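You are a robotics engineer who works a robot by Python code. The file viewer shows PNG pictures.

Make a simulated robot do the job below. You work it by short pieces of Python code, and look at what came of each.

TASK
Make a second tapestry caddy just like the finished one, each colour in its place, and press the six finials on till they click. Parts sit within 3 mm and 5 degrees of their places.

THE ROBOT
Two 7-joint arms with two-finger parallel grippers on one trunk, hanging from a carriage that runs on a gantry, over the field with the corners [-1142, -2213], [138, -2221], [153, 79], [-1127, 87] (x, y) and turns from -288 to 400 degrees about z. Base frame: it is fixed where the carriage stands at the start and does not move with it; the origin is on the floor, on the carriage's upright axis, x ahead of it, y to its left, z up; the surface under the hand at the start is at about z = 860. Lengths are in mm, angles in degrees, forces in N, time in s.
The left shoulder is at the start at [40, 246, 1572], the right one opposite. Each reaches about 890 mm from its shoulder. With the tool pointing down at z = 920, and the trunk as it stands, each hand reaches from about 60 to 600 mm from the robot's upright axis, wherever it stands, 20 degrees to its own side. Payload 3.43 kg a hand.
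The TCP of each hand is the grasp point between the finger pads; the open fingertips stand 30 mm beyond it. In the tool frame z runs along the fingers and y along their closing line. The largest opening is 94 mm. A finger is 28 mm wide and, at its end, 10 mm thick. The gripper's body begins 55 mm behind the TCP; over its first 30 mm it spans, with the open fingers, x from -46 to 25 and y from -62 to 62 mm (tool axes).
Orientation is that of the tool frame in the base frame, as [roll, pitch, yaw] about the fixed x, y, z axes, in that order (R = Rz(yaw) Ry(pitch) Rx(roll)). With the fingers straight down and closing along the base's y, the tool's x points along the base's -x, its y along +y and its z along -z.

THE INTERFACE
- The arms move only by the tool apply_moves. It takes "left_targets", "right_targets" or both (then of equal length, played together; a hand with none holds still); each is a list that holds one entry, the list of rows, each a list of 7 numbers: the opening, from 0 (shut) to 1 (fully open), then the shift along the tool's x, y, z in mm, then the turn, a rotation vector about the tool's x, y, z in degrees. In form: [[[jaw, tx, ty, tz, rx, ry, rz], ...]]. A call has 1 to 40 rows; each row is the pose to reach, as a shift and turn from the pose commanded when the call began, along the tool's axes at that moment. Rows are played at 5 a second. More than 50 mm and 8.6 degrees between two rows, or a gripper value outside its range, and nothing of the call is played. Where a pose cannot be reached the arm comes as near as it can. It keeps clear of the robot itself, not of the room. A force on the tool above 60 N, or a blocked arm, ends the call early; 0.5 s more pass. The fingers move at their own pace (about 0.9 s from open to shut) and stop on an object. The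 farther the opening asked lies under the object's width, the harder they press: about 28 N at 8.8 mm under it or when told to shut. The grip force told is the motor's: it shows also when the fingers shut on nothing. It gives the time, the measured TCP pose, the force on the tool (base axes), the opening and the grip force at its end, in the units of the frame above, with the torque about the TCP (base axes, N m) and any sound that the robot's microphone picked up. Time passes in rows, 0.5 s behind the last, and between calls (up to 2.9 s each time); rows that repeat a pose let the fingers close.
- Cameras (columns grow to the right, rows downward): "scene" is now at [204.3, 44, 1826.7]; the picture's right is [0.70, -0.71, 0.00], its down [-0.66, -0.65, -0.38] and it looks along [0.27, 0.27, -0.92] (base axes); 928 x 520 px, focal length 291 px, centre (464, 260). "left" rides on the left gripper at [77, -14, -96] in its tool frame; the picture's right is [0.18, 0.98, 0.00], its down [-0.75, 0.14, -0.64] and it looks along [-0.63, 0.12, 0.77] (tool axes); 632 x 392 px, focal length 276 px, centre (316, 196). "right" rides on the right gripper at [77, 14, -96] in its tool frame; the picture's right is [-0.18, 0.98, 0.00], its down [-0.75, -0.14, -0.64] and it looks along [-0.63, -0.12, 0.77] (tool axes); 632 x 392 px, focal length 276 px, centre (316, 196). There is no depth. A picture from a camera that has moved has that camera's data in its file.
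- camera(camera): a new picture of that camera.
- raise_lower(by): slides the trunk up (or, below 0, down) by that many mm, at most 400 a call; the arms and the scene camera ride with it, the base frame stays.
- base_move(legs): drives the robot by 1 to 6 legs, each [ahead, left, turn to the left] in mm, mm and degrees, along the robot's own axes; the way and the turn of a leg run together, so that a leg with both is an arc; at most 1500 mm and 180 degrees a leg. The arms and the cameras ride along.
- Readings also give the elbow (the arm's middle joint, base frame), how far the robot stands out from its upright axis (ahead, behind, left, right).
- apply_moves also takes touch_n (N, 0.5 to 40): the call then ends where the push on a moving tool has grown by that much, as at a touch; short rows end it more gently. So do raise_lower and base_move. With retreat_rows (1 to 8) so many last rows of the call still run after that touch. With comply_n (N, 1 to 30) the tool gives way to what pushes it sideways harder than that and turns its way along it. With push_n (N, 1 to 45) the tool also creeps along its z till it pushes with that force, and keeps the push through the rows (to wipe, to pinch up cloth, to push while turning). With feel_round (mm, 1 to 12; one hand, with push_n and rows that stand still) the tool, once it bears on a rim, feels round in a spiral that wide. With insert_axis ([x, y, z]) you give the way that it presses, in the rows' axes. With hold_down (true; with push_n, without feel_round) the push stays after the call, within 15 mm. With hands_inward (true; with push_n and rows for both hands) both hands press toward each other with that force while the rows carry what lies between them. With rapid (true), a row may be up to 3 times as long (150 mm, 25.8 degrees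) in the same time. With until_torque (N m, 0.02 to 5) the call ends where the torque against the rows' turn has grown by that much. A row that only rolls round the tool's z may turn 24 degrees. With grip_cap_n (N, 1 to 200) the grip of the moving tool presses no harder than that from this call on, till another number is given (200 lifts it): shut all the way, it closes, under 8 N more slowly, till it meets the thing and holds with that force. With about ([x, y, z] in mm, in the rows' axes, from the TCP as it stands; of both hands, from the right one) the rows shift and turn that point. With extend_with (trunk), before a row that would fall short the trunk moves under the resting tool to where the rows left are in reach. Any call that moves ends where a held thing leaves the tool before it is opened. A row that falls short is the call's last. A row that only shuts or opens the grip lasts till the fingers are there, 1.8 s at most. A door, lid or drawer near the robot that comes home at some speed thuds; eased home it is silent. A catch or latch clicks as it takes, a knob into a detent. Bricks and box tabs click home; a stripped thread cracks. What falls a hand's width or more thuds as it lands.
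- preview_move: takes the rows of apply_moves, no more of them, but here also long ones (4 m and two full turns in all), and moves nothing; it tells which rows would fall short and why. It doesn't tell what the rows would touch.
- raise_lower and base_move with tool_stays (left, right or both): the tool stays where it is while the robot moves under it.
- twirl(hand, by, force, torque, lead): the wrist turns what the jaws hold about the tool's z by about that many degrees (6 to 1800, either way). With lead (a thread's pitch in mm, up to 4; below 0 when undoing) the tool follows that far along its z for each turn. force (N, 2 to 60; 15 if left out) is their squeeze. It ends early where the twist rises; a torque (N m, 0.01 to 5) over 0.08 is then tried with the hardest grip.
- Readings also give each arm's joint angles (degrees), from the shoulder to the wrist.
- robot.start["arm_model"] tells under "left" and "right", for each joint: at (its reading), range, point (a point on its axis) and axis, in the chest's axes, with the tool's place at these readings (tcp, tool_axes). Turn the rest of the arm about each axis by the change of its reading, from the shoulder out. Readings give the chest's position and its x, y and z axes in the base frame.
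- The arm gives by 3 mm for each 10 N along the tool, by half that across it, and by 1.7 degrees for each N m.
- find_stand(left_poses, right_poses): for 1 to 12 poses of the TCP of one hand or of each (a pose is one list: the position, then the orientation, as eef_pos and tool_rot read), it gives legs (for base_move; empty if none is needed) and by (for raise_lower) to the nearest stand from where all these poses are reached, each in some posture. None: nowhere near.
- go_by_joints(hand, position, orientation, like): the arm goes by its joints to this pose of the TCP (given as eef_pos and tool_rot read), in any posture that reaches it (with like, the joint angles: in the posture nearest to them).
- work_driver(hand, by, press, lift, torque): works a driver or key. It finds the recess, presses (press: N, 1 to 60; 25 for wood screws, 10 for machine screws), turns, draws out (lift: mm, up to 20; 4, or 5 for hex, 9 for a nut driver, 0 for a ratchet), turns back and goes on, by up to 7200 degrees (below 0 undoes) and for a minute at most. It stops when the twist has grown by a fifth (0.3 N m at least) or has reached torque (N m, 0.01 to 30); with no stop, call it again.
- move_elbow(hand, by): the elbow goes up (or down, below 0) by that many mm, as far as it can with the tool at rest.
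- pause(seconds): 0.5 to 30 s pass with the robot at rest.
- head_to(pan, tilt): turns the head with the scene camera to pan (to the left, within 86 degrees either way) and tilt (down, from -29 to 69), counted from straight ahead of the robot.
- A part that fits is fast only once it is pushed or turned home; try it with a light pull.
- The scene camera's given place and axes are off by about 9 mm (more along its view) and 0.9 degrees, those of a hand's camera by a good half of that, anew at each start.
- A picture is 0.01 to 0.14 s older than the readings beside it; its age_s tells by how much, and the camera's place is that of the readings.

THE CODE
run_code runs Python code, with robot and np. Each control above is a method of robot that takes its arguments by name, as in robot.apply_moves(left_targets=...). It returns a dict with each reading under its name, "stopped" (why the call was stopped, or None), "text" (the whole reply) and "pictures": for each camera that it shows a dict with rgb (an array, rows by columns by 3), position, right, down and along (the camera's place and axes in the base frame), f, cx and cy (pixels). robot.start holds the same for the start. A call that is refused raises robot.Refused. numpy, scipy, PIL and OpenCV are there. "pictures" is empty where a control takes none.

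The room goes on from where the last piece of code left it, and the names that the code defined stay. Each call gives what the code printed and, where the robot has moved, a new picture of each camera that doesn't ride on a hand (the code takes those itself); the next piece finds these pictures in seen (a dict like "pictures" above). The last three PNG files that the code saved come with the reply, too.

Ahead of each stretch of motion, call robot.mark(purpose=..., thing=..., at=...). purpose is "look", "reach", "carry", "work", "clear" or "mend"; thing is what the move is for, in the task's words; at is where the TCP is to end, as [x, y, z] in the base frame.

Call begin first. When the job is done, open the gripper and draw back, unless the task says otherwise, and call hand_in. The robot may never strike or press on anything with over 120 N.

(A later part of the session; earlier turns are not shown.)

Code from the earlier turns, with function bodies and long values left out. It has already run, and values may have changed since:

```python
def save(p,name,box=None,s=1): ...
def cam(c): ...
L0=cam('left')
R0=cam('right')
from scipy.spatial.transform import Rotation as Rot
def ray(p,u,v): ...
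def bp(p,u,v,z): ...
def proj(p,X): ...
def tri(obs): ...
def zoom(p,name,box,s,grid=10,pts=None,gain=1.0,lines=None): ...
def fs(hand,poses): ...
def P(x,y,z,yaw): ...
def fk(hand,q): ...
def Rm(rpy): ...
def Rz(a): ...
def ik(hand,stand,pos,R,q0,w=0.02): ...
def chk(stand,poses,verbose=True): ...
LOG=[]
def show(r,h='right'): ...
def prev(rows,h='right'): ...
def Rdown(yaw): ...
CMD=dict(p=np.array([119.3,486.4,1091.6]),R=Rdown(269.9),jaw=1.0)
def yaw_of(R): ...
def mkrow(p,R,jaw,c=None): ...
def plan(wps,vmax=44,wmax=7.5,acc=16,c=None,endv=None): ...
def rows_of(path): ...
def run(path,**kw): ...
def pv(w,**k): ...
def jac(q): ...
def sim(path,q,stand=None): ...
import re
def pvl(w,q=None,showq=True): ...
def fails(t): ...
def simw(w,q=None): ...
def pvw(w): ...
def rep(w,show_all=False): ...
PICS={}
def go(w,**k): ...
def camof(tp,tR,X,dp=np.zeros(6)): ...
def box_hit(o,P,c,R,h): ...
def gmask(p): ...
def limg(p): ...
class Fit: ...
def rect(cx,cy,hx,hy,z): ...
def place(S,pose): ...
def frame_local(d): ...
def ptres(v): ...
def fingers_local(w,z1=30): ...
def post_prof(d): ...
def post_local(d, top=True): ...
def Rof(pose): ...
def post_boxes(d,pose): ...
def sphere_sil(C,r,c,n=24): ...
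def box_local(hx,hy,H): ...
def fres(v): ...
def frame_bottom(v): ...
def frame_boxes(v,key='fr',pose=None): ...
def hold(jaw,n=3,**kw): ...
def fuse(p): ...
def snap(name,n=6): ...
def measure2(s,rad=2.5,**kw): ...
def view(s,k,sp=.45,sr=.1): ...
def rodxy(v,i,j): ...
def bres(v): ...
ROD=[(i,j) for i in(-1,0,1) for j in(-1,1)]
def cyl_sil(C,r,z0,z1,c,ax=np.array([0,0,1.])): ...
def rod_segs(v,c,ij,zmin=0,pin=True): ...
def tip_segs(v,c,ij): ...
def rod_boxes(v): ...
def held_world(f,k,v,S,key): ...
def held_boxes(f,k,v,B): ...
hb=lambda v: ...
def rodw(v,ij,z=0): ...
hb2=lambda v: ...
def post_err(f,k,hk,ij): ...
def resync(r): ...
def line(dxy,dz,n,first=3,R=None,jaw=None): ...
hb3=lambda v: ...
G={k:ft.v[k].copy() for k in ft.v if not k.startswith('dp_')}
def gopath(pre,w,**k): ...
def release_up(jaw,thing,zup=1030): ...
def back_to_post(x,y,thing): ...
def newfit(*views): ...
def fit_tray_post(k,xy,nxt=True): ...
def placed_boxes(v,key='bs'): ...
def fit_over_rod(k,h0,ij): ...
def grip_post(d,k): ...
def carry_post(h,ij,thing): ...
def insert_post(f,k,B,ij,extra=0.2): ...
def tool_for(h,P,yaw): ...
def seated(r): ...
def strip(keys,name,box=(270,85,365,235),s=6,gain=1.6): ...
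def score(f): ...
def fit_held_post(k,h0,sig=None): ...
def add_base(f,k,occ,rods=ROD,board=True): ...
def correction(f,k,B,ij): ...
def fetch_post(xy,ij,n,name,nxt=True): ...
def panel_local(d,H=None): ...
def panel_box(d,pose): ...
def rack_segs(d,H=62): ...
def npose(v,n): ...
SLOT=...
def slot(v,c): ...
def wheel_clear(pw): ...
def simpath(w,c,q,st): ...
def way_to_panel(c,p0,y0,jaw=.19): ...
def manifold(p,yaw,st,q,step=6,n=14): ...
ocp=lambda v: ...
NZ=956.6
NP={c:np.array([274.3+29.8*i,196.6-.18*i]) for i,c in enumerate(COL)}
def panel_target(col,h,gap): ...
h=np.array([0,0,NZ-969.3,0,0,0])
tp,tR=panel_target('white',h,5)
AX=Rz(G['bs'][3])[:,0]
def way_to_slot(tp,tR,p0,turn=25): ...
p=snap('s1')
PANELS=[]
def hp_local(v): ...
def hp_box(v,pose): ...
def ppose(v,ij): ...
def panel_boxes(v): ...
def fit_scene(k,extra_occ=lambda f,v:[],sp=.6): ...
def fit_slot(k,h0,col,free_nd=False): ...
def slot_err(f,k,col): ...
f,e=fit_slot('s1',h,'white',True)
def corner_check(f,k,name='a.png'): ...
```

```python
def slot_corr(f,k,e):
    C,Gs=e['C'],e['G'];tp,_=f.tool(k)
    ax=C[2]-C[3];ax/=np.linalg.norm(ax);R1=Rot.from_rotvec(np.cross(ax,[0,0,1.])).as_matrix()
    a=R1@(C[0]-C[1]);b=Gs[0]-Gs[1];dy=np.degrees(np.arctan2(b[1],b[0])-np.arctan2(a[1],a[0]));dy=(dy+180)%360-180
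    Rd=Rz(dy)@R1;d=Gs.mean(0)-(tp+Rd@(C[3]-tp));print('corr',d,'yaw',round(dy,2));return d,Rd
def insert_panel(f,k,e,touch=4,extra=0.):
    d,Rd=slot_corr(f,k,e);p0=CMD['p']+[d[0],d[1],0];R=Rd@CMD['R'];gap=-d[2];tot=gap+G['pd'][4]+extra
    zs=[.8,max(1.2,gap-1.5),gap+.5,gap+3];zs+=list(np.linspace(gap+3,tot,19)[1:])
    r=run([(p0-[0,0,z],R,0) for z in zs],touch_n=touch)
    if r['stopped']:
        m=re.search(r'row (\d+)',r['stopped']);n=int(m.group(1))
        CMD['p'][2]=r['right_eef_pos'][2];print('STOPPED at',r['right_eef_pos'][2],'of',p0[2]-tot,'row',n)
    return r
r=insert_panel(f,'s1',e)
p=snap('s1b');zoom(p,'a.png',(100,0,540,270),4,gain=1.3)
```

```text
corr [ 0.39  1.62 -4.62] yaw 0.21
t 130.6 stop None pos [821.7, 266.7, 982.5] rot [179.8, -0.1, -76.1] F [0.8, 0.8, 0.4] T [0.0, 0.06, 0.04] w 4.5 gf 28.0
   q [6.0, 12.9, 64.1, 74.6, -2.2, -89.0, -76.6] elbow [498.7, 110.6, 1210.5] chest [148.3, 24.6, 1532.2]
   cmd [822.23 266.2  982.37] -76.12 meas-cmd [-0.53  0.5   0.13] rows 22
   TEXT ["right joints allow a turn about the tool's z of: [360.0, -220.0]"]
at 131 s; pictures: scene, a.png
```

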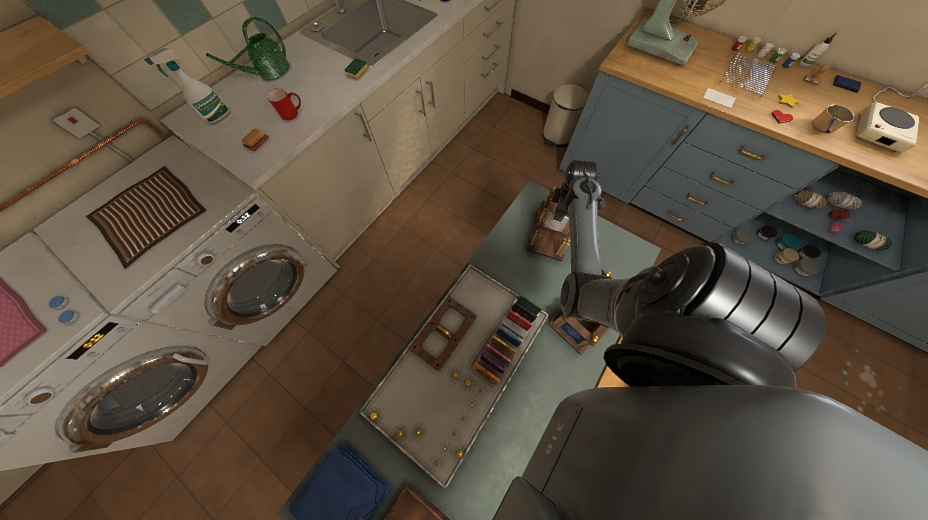

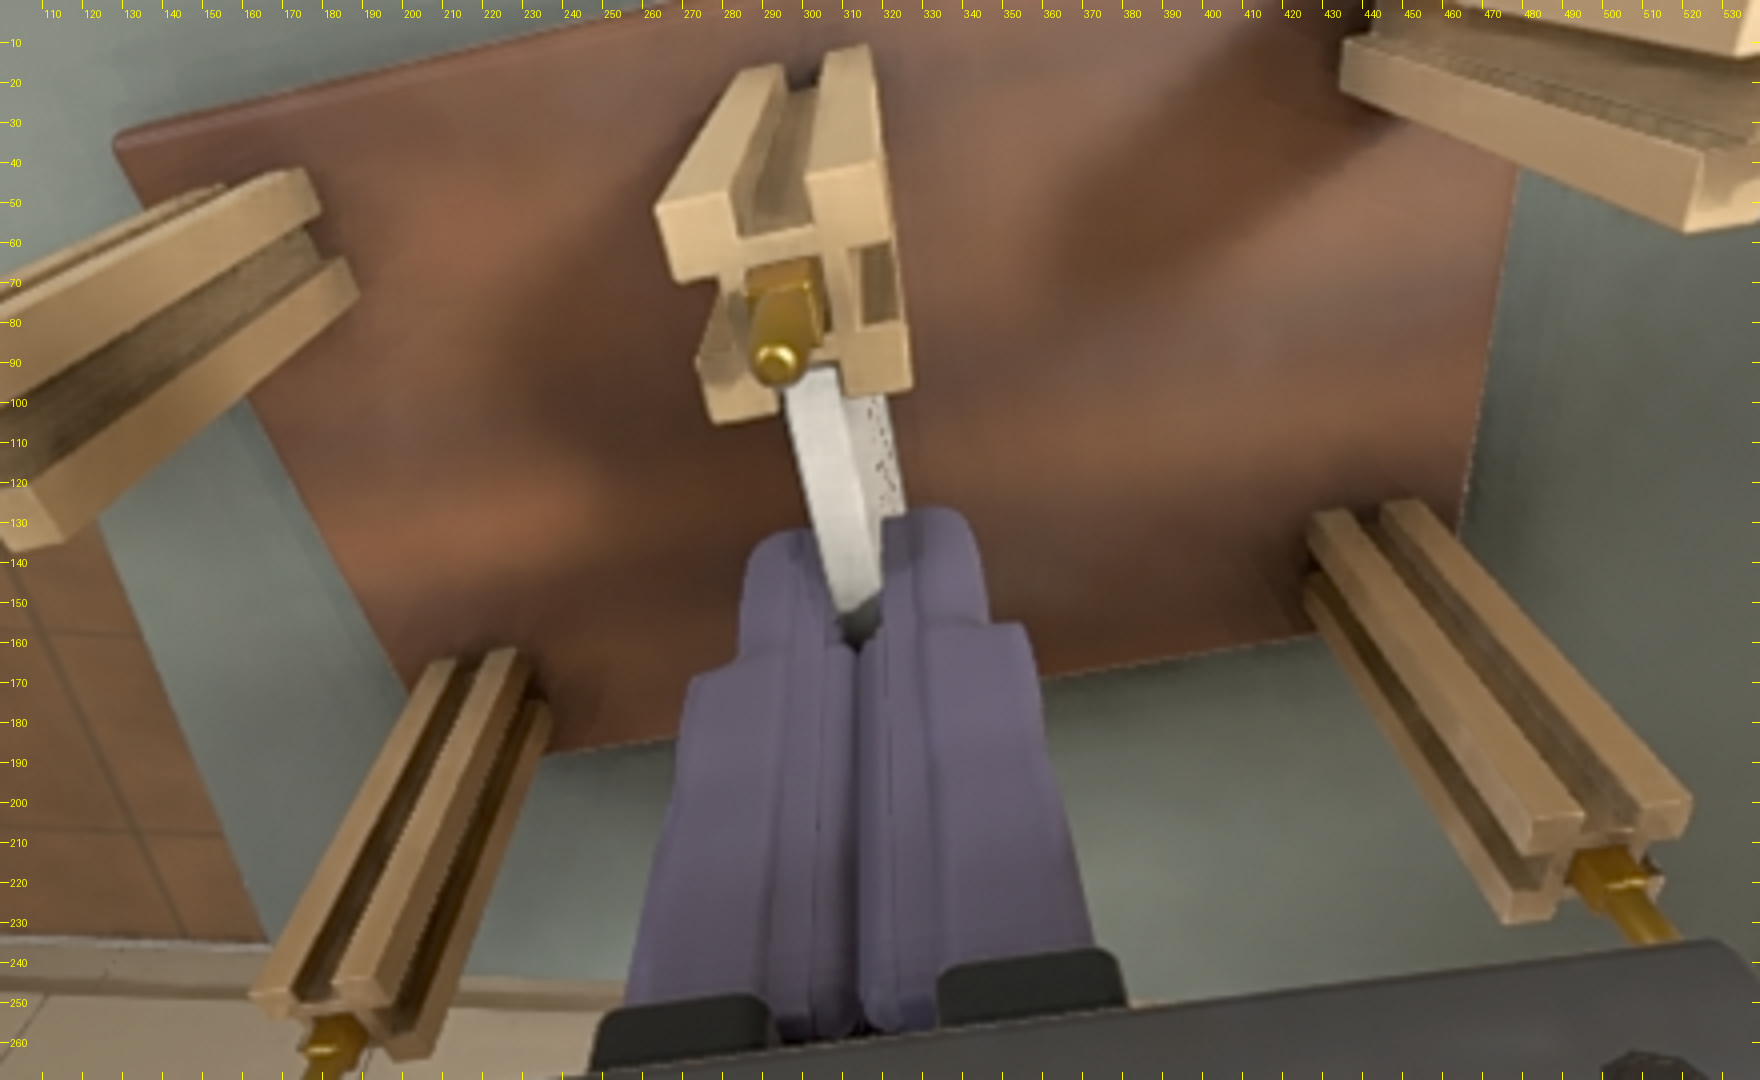

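```python
PANELS.append('white')
def check(pa):
    o=sim(pa,LOG[-1]['right_joint angles']);wc=min(wheel_clear(x[2]) for x in o);t=prev(rows_of(pa))
    Q=np.array([x[0] for x in o]);print('   plan rows',len(pa),'wheel',round(wc),'qmin',Q.min(0).round(0),'qmax',Q.max(0).round(0),fails(t))
    return wc>105 and not fails(t),t
def path_to_panel(col,turn=15):
    x,y=NP[col];p0=CMD['p'].copy();y0=yaw_of(CMD['R']);j=.19
    w=[(p0+[0,0,32],CMD['R'],j),(p0+[-14,0,50],y0-(y0+76)*.03,j),((660,(p0[1]+270)/2,1034),y0+(-90.4+turn-y0)*.6,j),(((x*2+660)/3,255,1018),-90.4+turn*.6,j),((x+5,y+6,1003),-90.4,j),((x,y,992),-90.4,j),((x,y,969),-90.4,j)]
    if x>480: w[3]=(((x+660)/2,245,1022),w[3][1],j)
    pa=plan(w,acc=12);return pa+[(pa[-1][0],pa[-1][1],0)]
def fetch_panel(col,k):
    robot.mark(purpose='clear',thing='the panel just placed',at=list(CMD['p']+[0,0,50]))
    if CMD['jaw']<.1: hold(.19,1)
    for turn in (15,30,45,0):
        pa=path_to_panel(col,turn);ok,t=check(pa)
        if ok: break
    assert ok,t
    robot.mark(purpose='reach',thing=f'the {col} panel',at=[*NP[col],969])
    r=run(pa);snap(k+'g');assert 3.8<r['right_grip_width']<6 and not r['stopped']
    return carry_panel(col,k)
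def fit_inhand(k):
    f=newfit(k);f.add('nd',G['nd'],0);f.sg['dp_'+k][:]=0;z=NZ-PICS[k]['cmd_p'][2]
    f.add('h',[0,-.2,z,0,0,0],[1.2,.3,.15,.2,.3,.3])
    def segs(v,c):
        d=v['nd'];return held_world(f,k,v,rect(0,0,d[1],d[0],0)+[((d[1],s*d[0],0),(d[1],s*d[0],-62)) for s in(-1,1)],'h')
    f.item(k,segs,occ=lambda v:held_boxes(f,k,v,hp_box(v,v['h'])),tag='held');f.run((3,2,1.5,1.2));f.report(['h']);return f.v['h'].copy()
def carry_panel(col,k):
    h=fit_inhand(k+'g');h0=np.r_[h[0],-.2,h[2],0,0,0]
    tp,tR=panel_target(col,h0,5)
    for turn in (25,40,55):
        pa=plan(way_to_slot(tp,tR,CMD['p'],turn),acc=8);ok,t=check(pa)
        if ok: break
    assert ok,t
    robot.mark(purpose='carry',thing=f'the {col} panel',at=list(tp-[0,0,94]))
    r=run(pa);snap(k);f,e=fit_slot(k,h0,col);corner_check(f,k);f.draw(k,'a.png',(130,0,500,200),4,gain=1.4)
    return f,e
f,e=fetch_panel('blue','s2')
```

```text
t 131.3 stop None pos [821.8, 266.7, 982.4] rot [179.8, -0.1, -76.1] F [0.3, 0.0, 0.1] T [-0.04, -0.01, 0.01] w 18.8 gf 0.2
   q [6.0, 12.9, 64.1, 74.5, -2.2, -89.0, -76.6] elbow [498.7, 110.6, 1210.5] chest [148.3, 24.6, 1532.2]
   cmd [822.23 266.2  982.37] -76.12 meas-cmd [-0.43  0.5   0.03] rows 1
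   TEXT ["right joints allow a turn about the tool's z of: [360.0, -220.0]"]
   plan rows 17 wheel 144 qmin [ -45.  -14.   -2.   76.   -2. -100.  -77.] qmax [  6.  13.  64. 128.   9. -77.  -7.] []
t 135.6 stop None pos [393.9, 195.6, 967.8] rot [180.0, 0.3, -90.2] F [-0.4, 0.0, -0.4] T [0.02, 0.0, -0.03] w 4.4 gf 28.2
   q [-43.8, -3.4, -2.7, 121.5, 19.3, -76.7, -19.1] elbow [374.0, -148.5, 1267.5] chest [148.3, 24.6, 1532.1]
   cmd [393.5  195.88 969.  ] -90.4 meas-cmd [ 0.4  -0.28 -1.2 ] rows 17
   TEXT ["right joints allow a turn about the tool's z of: [40.0, -290.0]"]
h [-0.28, -0.29, -11.46, -0.04, -0.04, -0.07] sd [0.14, 0.12, 0.15, 0.18, 0.16, 0.28]
[('s2g', 'held', 82, 0.22)]
   plan rows 19 wheel 138 qmin [ -45.   -5.   -8.  107.   13. -111.  -85.] qmax [ -4.   6.  56. 128.  23. -78. -13.] []
t 139.7 stop None pos [735.3, 243.6, 1074.5] rot [-179.8, 0.1, -76.1] F [-0.3, -0.1, -1.1] T [0.0, -0.02, 0.01] w 4.4 gf 28.1
   q [-3.7, 2.0, 56.3, 106.5, 15.0, -106.5, -84.4] elbow [433.5, 60.9, 1194.0] chest [148.3, 24.6, 1532.1]
   cmd [ 734.59  243.07 1075.21] -76.33 meas-cmd [ 0.71  0.53 -0.71] rows 19
   TEXT ["right joints allow a turn about the tool's z of: [50.0, -130.0]"]
h [0.03, -0.38, -11.49, -0.02, -0.04, -0.07] sd [0.15, 0.12, 0.39, 0.18, 0.08, 0.14]
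dp_s2 [-0.16, 0.18, 0.18, -0.02, -0.01, -0.05] sd [0.23, 0.24, 0.25, 0.06, 0.06, 0.07]
P(-1, -1) [0.33, -0.26, -1.53] sd [0.16, 0.16, 0.57]
P(-1, 1) [0.01, 0.02, 0.15] sd [0.23, 0.26, 1.26]
[('s2', '(-1, -1)', 91, 0.22), ('s2', '(-1, 1)', 33, 0.28), ('s2', '(0, -1)', 159, 0.16), ('s2', '(0, 1)', 178, 0.16), ('s2', '(1, -1)', 196, 0.11), ('s2', '(1, 1)', 306, 0.13), ('s2', 'stubs', 51, 0.35), ('s2', 'tips', 21, 0.25), ('s2', 'board', 248, 0.23), ('s2', 'held', 128, 0.14)]
near end (along,across,up) [-0.06 -0.94  4.65] far end [ 0.3  -0.6   4.66] lean along/across deg [ 0.01 -0.09]
pred bottom edge [[311.0, 44.7], [302.7, 46.5]]
[(40, 122, 96, 58), (41, 121, 94, 62), (42, 109, 79, 53), (43, 110, 76, 54), (44, 111, 76, 61), (45, 102, 76, 73), (46, 74, 63, 77), (47, 59, 60, 85), (48, 58, 65, 95), (49, 61, 68, 100), (50, 61, 69, 102), (51, 63, 72, 106), (52, 64, 74, 109)]
at 140 s; pictures: scene, a.png
```

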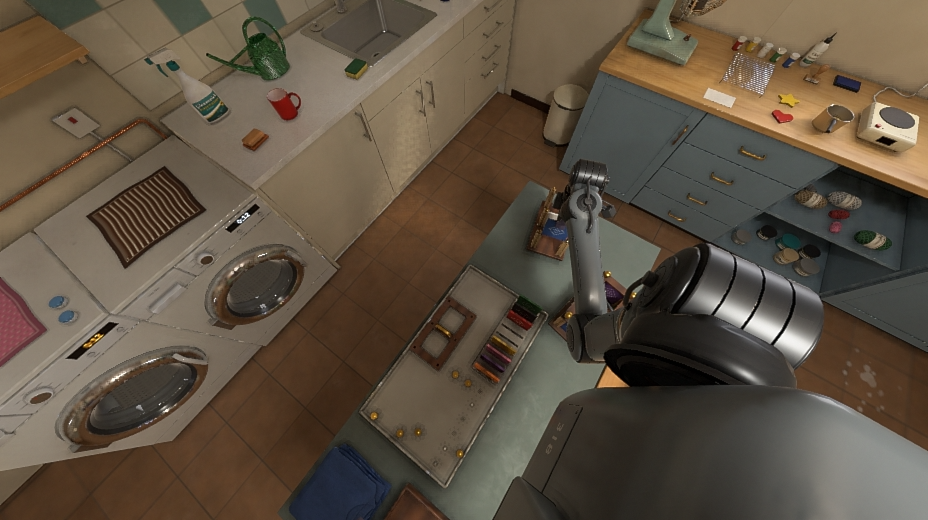

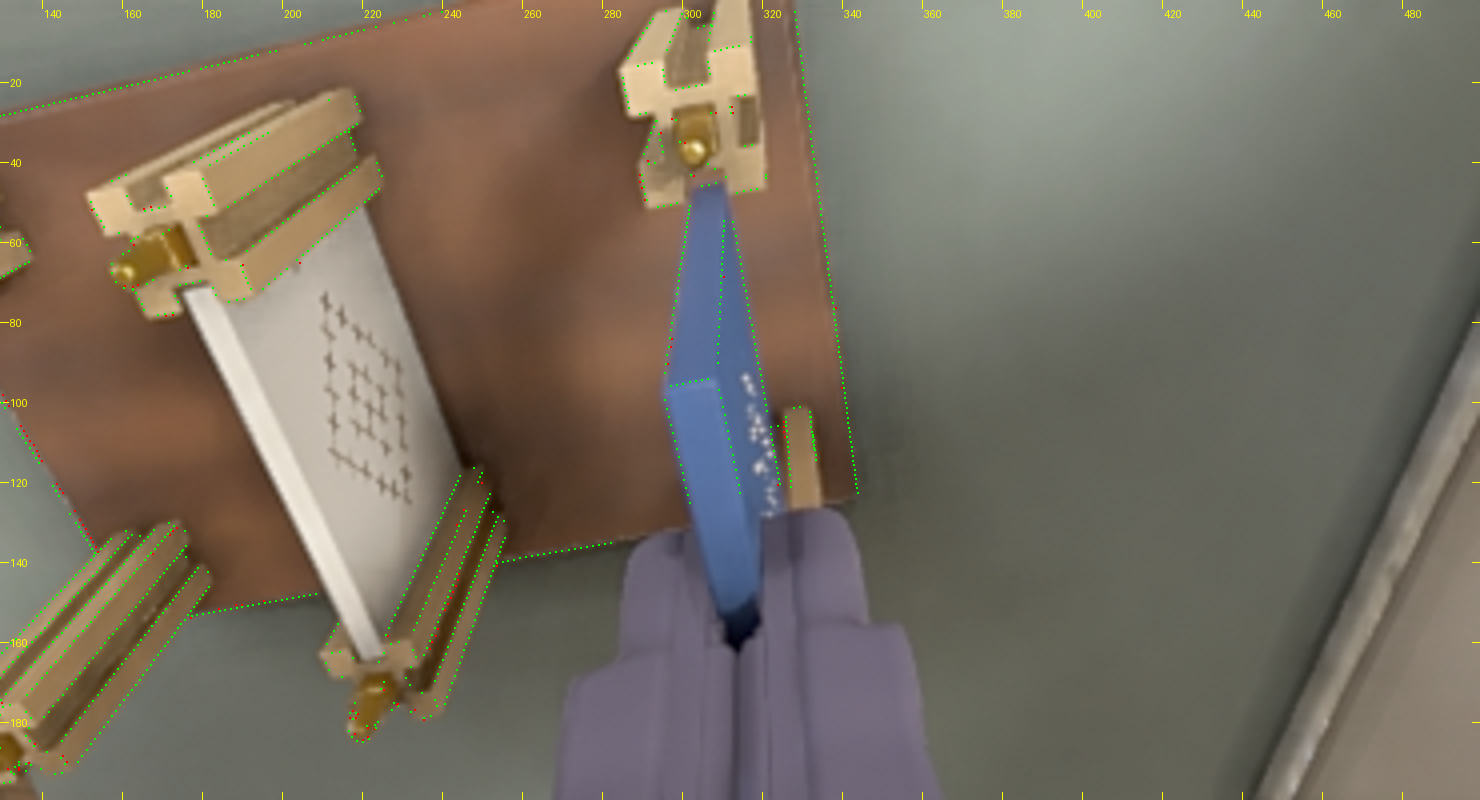

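```python
r=insert_panel(f,'s2',e)
p=snap('s2b');zoom(p,'b.png',(100,0,540,270),3,gain=1.3)
assert r['right_eef_pos'][2]<984.5
PANELS.append('blue');BIAS=np.array([0.,.2,-.3])
f,e=fetch_panel('purple','s3')
```

```text
corr [ 0.87  0.35 -4.66] yaw 0.26
t 144.9 stop stopped in row 22 (right hand): the force on the tool changed by as much as was asked; the commanded pose now lies on the row's line, as far along as the tool got pos [736.0, 244.4, 982.6] rot [-179.8, 0.1, -76.1] F [0.3, -0.2, 0.8] T [0.06, -0.05, -0.01] w 4.4 gf 28.1
   q [-0.9, -1.0, 59.2, 93.1, 13.4, -91.6, -86.5] elbow [415.0, 74.7, 1190.6] chest [148.3, 24.6, 1532.1]
   cmd [735.46 243.42 981.09] -76.08 meas-cmd [0.54 0.98 1.51] rows 22
   TEXT ["right joints allow a turn about the tool's z of: [320.0, -160.0]", "stopped in row 22 (right hand): the force on the tool changed by as much as was asked; the commanded pose now lies on the row's line, as far along as the tool got"]
STOPPED at 982.6 of 981.0891760307102 row 22
t 145.8 stop None pos [735.9, 244.4, 982.5] rot [-179.9, 0.1, -76.2] F [0.1, 1.0, 0.3] T [0.01, 0.03, -0.01] w 17.8 gf 0.1
   q [-0.9, -1.0, 59.2, 93.1, 13.4, -91.6, -86.5] elbow [415.0, 74.7, 1190.6] chest [148.3, 24.6, 1532.1]
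   cmd [735.46 243.42 982.6 ] -76.08 meas-cmd [ 0.44  0.98 -0.1 ] rows 1
   TEXT ["right joints allow a turn about the tool's z of: [320.0, -160.0]"]
   plan rows 17 wheel 138 qmin [ -35.  -11.  -36.   94.   13. -100.  -86.] qmax [ -1.  23.  59. 126.  30. -80.  13.] []
t 150.0 stop None pos [304.0, 196.5, 969.5] rot [179.8, 0.0, -90.3] F [1.4, 1.1, 0.4] T [-0.02, 0.01, 0.04] w 4.4 gf 27.8
   q [-34.1, 18.3, -32.4, 119.1, 27.3, -80.0, 9.8] elbow [486.1, -97.7, 1243.4] chest [148.3, 24.6, 1531.9]
   cmd [304.1  196.42 969.  ] -90.4 meas-cmd [-0.1   0.08  0.5 ] rows 17
   TEXT ["right joints allow a turn about the tool's z of: [120.0, -350.0]"]
h [-0.53, -0.21, -12.23, -0.03, -0.29, 0.03] sd [0.14, 0.12, 0.15, 0.18, 0.16, 0.28]
[('s3g', 'held', 82, 0.2)]
   plan rows 25 wheel 149 qmin [ -34.   -1.  -37.   65.   16. -112.  -93.] qmax [ 13.  29.  60. 125.  30. -81.  14.] []
t 155.5 stop None pos [910.4, 286.2, 1077.1] rot [-179.7, 0.0, -76.2] F [0.5, -0.8, -1.1] T [-0.03, -0.01, -0.01] w 4.4 gf 27.5
   q [13.3, 28.0, 60.0, 65.7, 14.1, -96.4, -91.8] elbow [577.4, 146.3, 1258.5] chest [148.3, 24.6, 1532.3]
   cmd [ 910.26  285.68 1076.28] -76.33 meas-cmd [0.14 0.52 0.82] rows 25
   TEXT ["right joints allow a turn about the tool's z of: [360.0, -210.0]"]
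h [-0.29, -0.37, -12.26, -0.01, -0.06, 0.11] sd [0.15, 0.13, 0.39, 0.19, 0.09, 0.15]
dp_s3 [0.02, 0.08, -0.43, -0.05, 0.03, 0.02] sd [0.23, 0.24, 0.3, 0.07, 0.07, 0.07]
P(1, -1) [0.1, -0.25, 0.01] sd [0.16, 0.16, 0.57]
P(1, 1) [-0.09, -0.03, 0.14] sd [0.22, 0.27, 1.26]
[('s3', '(-1, -1)', 0, None), ('s3', '(-1, 1)', 272, 0.14), ('s3', '(0, -1)', 80, 0.27), ('s3', '(0, 1)', 194, 0.17), ('s3', '(1, -1)', 90, 0.19), ('s3', '(1, 1)', 36, 0.35), ('s3', 'stubs', 29, 0.25), ('s3', 'tips', 11, 0.17), ('s3', 'board', 106, 0.22), ('s3', 'held', 127, 0.19)]
near end (along,across,up) [-0.54  0.3   5.38] far end [-0.23  0.2   5.42] lean along/across deg [ 0.03 -0.15]
pred bottom edge [[311.2, 45.5], [302.9, 47.2]]
[(40, 113, 83, 45), (41, 126, 96, 64), (42, 125, 93, 66), (43, 105, 72, 49), (44, 102, 69, 49), (45, 102, 69, 54), (46, 96, 65, 62), (47, 83, 55, 67), (48, 79, 53, 77), (49, 81, 56, 84), (50, 82, 56, 86), (51, 86, 59, 90), (52, 89, 61, 92)]
at 155 s; pictures: scene, b.png, a.png
```

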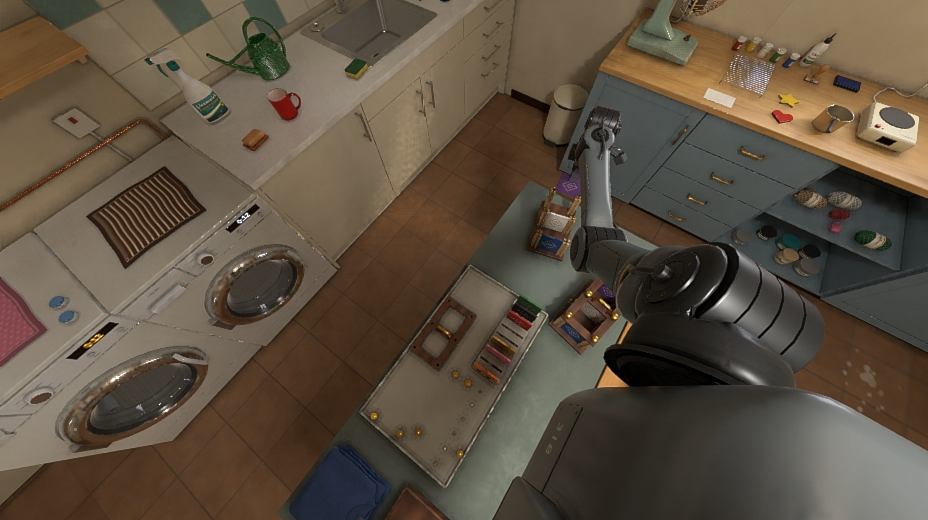

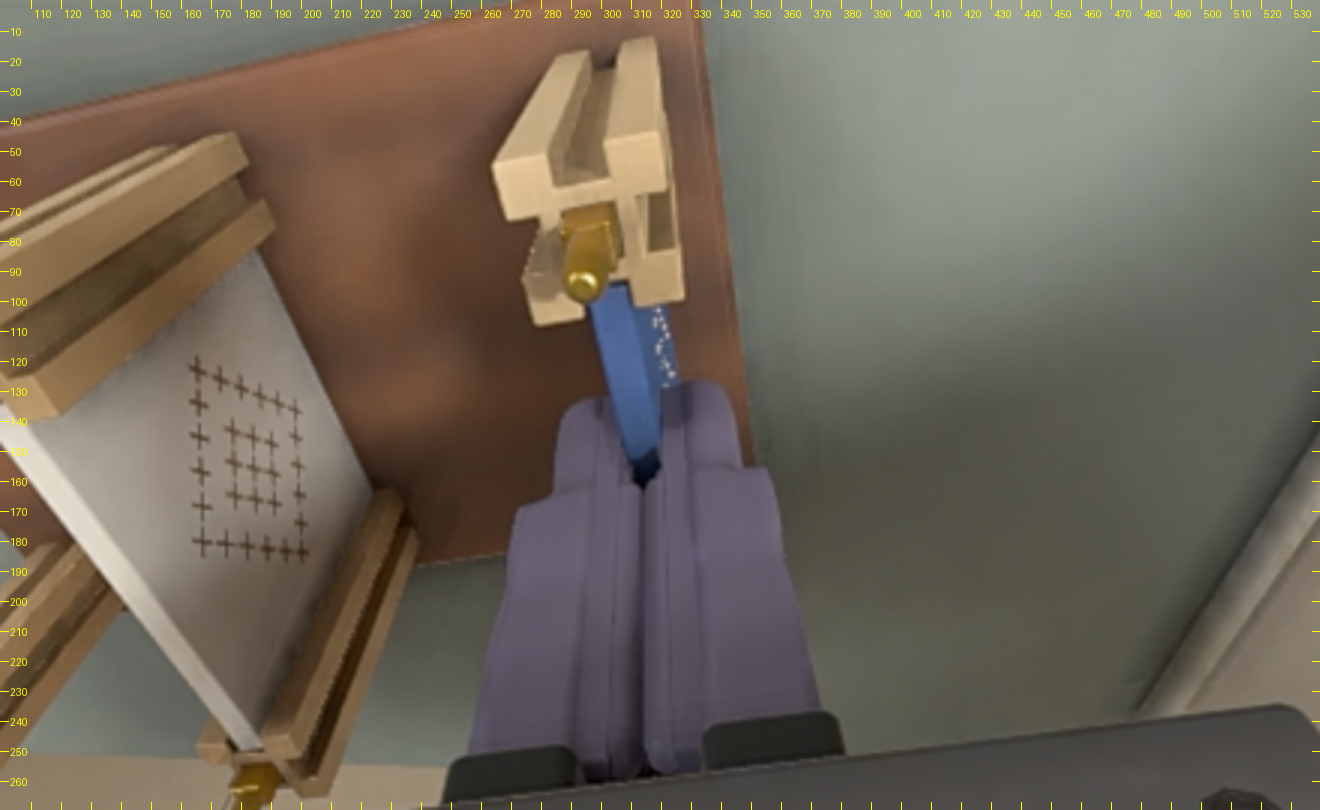

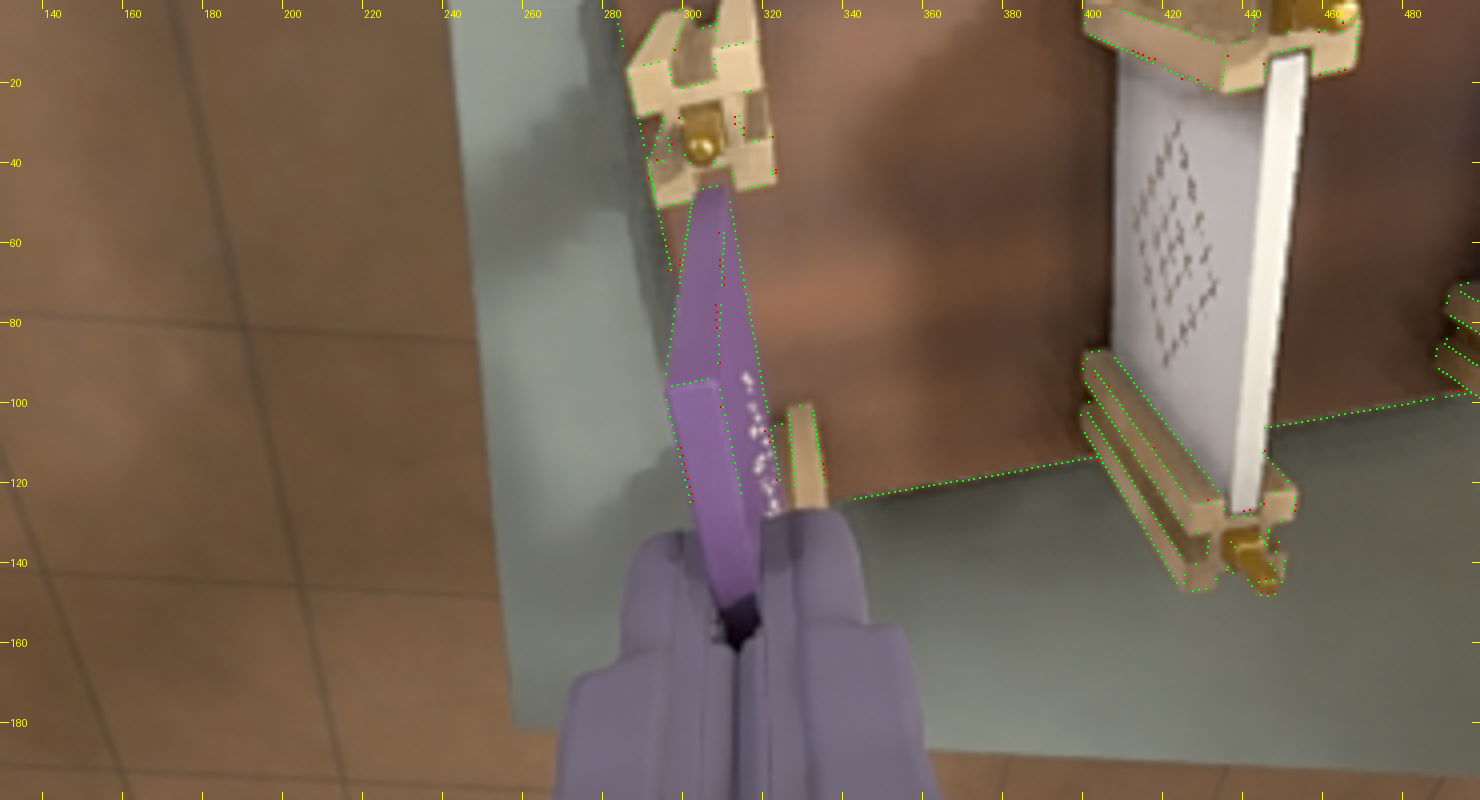

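```python
r=insert_panel(f,'s3',e)
p=snap('s3b');zoom(p,'b.png',(100,0,540,270),3,gain=1.3)
assert r['right_eef_pos'][2]<984.5
PANELS.append('purple')
def col_at(p,u,v,r=1):
    a=p['rgb'][v-r:v+r+1,u-r:u+r+1].reshape(-1,3).mean(0);return a.round(0),(a/a[0]).round(2)
print('model +y far',col_at(R0,358,194),col_at(R0,357,199),'rack red',col_at(R0,500,6),'| n1 red',col_at(PICS['n1'],262,90),'pink',col_at(PICS['n1'],470,60))
print('model +y near',col_at(R0,364,132))
print('model -y near',col_at(L0,73,264),'rack orange',col_at(L0,165,97),'rack pink',col_at(L0,170,143),'model -y far',col_at(L0,80,295))
acc=np.mean([cam('scene')['rgb'] for i in range(6)],0).astype(np.uint8)
zoom(dict(rgb=acc),'a.png',(545,265,645,360),12,gain=1.8)
```

```text
corr [ 0.1  -0.32 -5.4 ] yaw -0.07
t 160.2 stop None pos [909.4, 285.9, 982.8] rot [-179.9, -0.1, -76.1] F [-0.6, 0.5, 1.3] T [-0.01, 0.06, 0.03] w 4.4 gf 28.1
   q [16.2, 29.3, 62.6, 47.0, 10.5, -79.8, -90.6] elbow [586.9, 157.4, 1268.0] chest [148.4, 24.6, 1532.4]
   cmd [910.36 285.36 981.42] -76.41 meas-cmd [-0.96  0.54  1.38] rows 22
   TEXT ["right joints allow a turn about the tool's z of: [320.0, -160.0]"]
model +y far (array([73., 42.,  7.]), array([1.  , 0.58, 0.1 ])) (array([87., 50., 26.]), array([1.  , 0.57, 0.3 ])) rack red (array([72., 24., 21.]), array([1.  , 0.33, 0.29])) | n1 red (array([50., 12.,  9.]), array([1.  , 0.24, 0.18])) pink (array([82., 38., 29.]), array([1.  , 0.47, 0.36]))
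model +y near (array([87., 64., 19.]), array([1.  , 0.73, 0.21]))
model -y near (array([61., 23.,  4.]), array([1.  , 0.37, 0.06])) rack orange (array([132.,  63.,  20.]), array([1.  , 0.47, 0.15])) rack pink (array([87., 44., 50.]), array([1.  , 0.5 , 0.58])) model -y far (array([19., 19.,  5.]), array([1.  , 1.01, 0.26]))
at 160 s; pictures: scene, b.png, a.png
```

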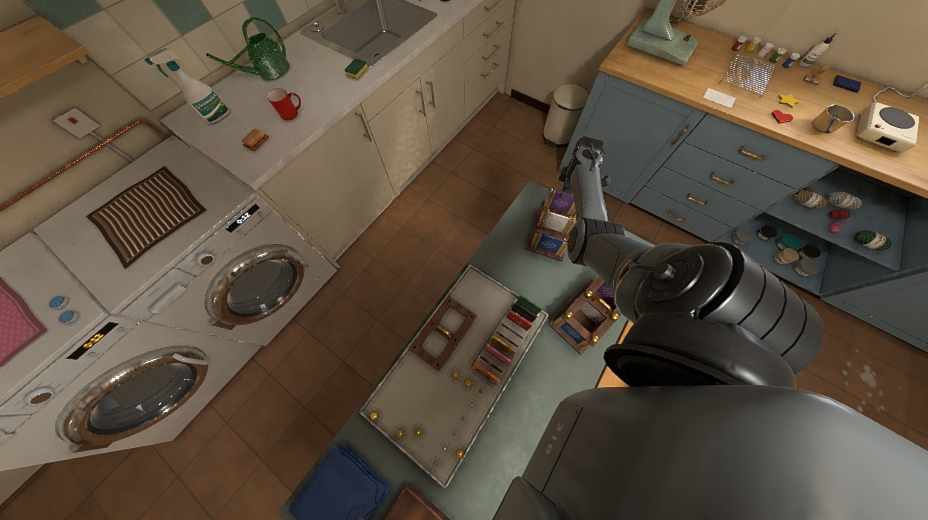

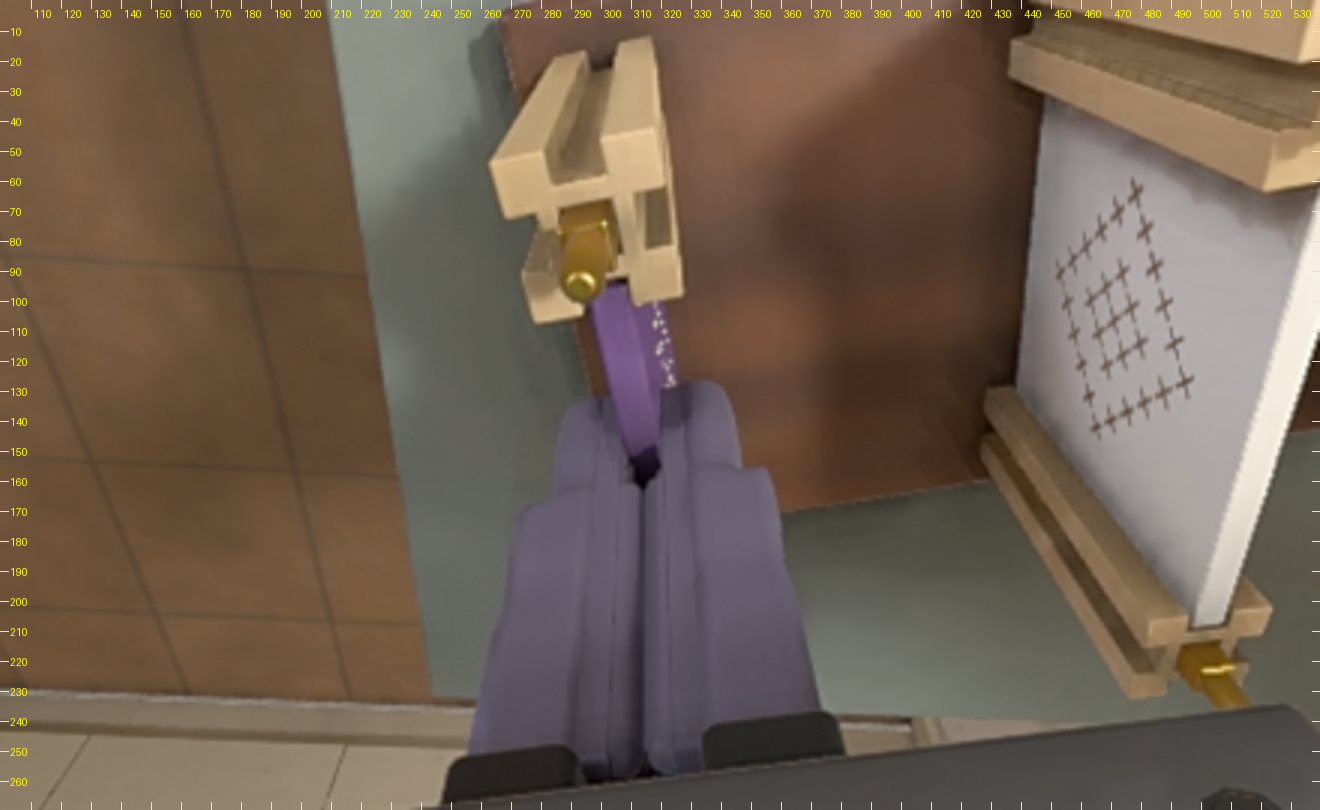

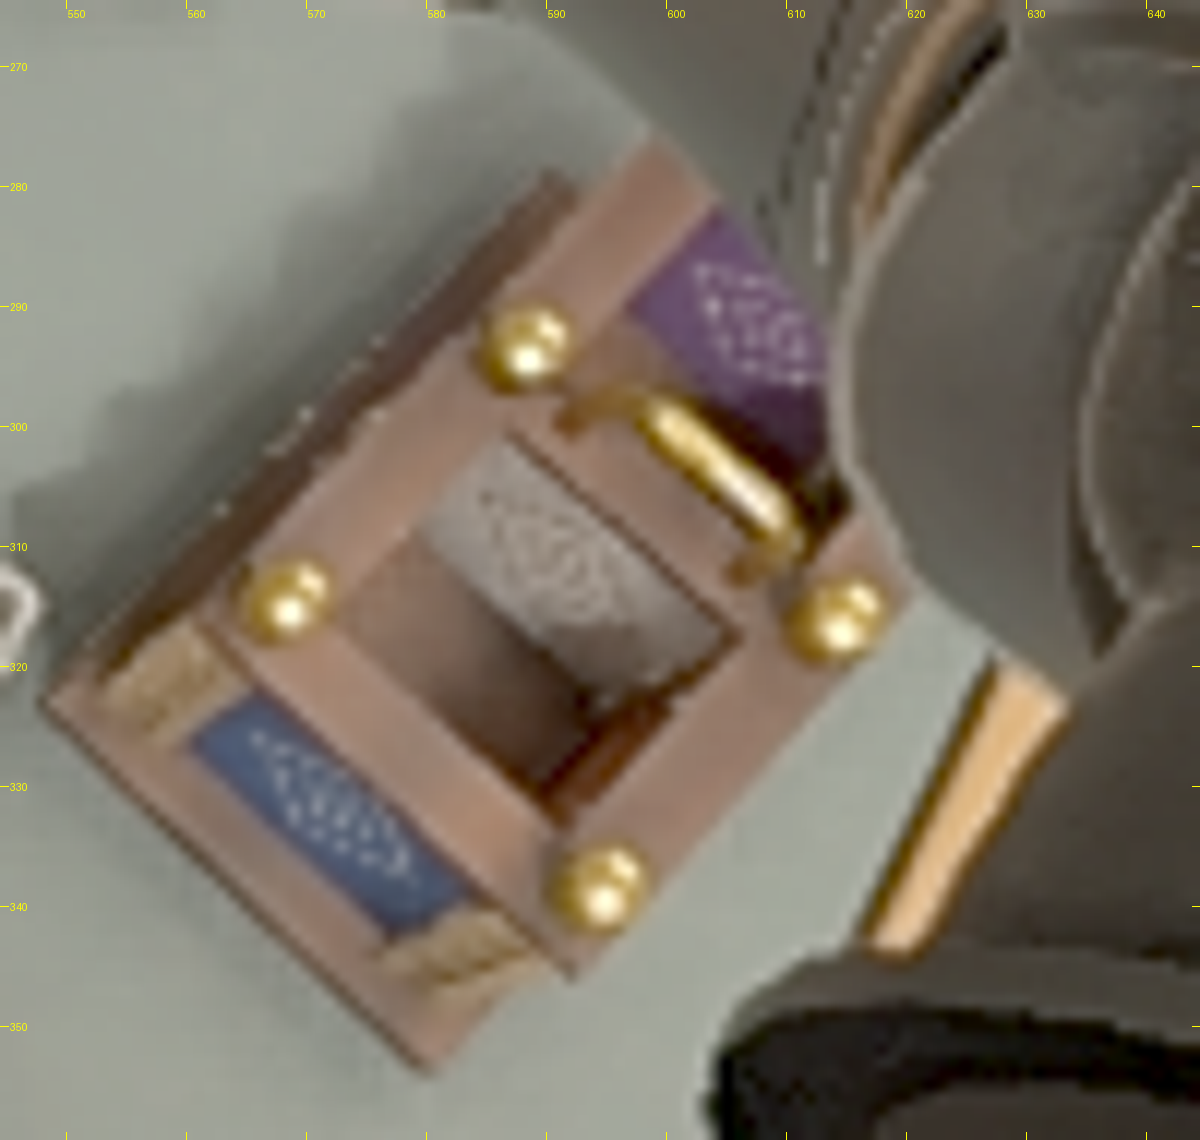

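```python
zoom(R0,'b.png',(335,175,380,230),16,gain=1.5)
print([col_at(R0,u,v,0) for u,v in [(357,204),(357,206),(356,208),(357,210)]])
f,e=fetch_panel('green','s4')
save(PICS['s4'],'c.png',None,2.5)
```

```text
[(array([73., 29., 20.]), array([1.  , 0.4 , 0.27])), (array([70., 32., 21.]), array([1.  , 0.46, 0.3 ])), (array([81., 53., 36.]), array([1.  , 0.65, 0.44])), (array([63., 36., 20.]), array([1.  , 0.57, 0.32]))]
t 161.0 stop None pos [910.2, 287.2, 982.4] rot [-179.9, 0.0, -76.3] F [-0.1, 0.2, -0.5] T [0.01, 0.03, 0.01] w 17.4 gf 0.1
   q [16.4, 29.5, 62.6, 46.5, 10.5, -79.6, -90.4] elbow [585.8, 158.9, 1265.9] chest [148.3, 24.6, 1532.3]
   cmd [910.36 285.36 981.42] -76.41 meas-cmd [-0.16  1.84  0.98] rows 1
   TEXT ["right joints allow a turn about the tool's z of: [320.0, -160.0]"]
   plan rows 16 wheel 190 qmin [ -30.  -23.   28.   48.   11. -100.  -91.] qmax [ 16.  29.  63. 123.  47. -81. -60.] []
t 167.8 stop None pos [512.9, 194.1, 969.6] rot [-180.0, -0.1, -90.4] F [-0.2, 0.5, -0.4] T [0.0, -0.01, -0.02] w 4.5 gf 27.7
   q [-38.5, 48.2, -2.0, 115.4, -57.8, -48.5, 86.4] elbow [649.6, -54.1, 1335.6] chest [148.3, 24.6, 1532.5]
   cmd [512.7 195.8 969. ] -90.4 meas-cmd [ 0.2 -1.7  0.6] rows 16
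   TEXT ["right joints allow a turn about the tool's z of: [140.0, -280.0]"]
h [0.64, -0.36, -12.6, -0.03, 0.05, 0.04] sd [0.12, 0.11, 0.15, 0.18, 0.16, 0.28]
[('s4g', 'held', 82, 0.1)]
   plan rows 26 wheel 286 qmin [-56.  49.  -7.  70. -84. -48. -45.] qmax [-13.  74.  44. 121. -59.  -3. 106.] []
t 173.3 stop None pos [875.8, 231.0, 1076.6] rot [179.9, -0.3, 13.7] F [0.3, 0.5, -0.2] T [-0.01, -0.02, 0.0] w 4.5 gf 28.0
   q [-28.6, 103.0, -38.1, 79.5, -23.8, 20.8, -11.8] elbow [729.9, 112.6, 1571.8] chest [147.8, 23.8, 1532.9]
   cmd [ 876.16  231.81 1076.66] 13.67 meas-cmd [-0.36 -0.81 -0.06] rows 26
   TEXT ["right joints allow a turn about the tool's z of: [190.0, -190.0]"]
h [0.28, -0.33, -12.66, -0.07, 0.02, 0.06] sd [0.16, 0.13, 0.39, 0.19, 0.08, 0.15]
dp_s4 [-0.66, -0.67, -0.14, -0.02, 0.06, 0.0] sd [0.27, 0.26, 0.35, 0.08, 0.08, 0.09]
P(1, -1) [0.18, 0.01, 0.34] sd [0.17, 0.18, 0.58]
P(0, -1) [-0.01, 0.04, 0.25] sd [0.28, 0.23, 1.29]
[('s4', '(-1, -1)', 0, None), ('s4', '(-1, 1)', 0, None), ('s4', '(0, -1)', 25, 0.3), ('s4', '(0, 1)', 178, 0.18), ('s4', '(1, -1)', 89, 0.23), ('s4', '(1, 1)', 106, 0.19), ('s4', 'stubs', 16, 0.27), ('s4', 'tips', 8, 0.53), ('s4', 'board', 179, 0.48), ('s4', 'held', 126, 0.2)]
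near end (along,across,up) [-1.83 -1.29  5.44] far end [-1.53 -1.34  5.33] lean along/across deg [-0.08  0.07]
pred bottom edge [[310.8, 44.3], [302.6, 46.0]]
[(39, 111, 80, 57), (40, 114, 81, 60), (41, 114, 80, 61), (42, 114, 80, 61), (43, 114, 82, 63), (44, 110, 84, 65), (45, 88, 75, 54), (46, 64, 66, 42), (47, 58, 70, 44), (48, 58, 74, 47), (49, 57, 75, 48), (50, 57, 76, 48), (51, 57, 78, 49)]
at 173 s; pictures: scene, b.png, a.png, c.png
```

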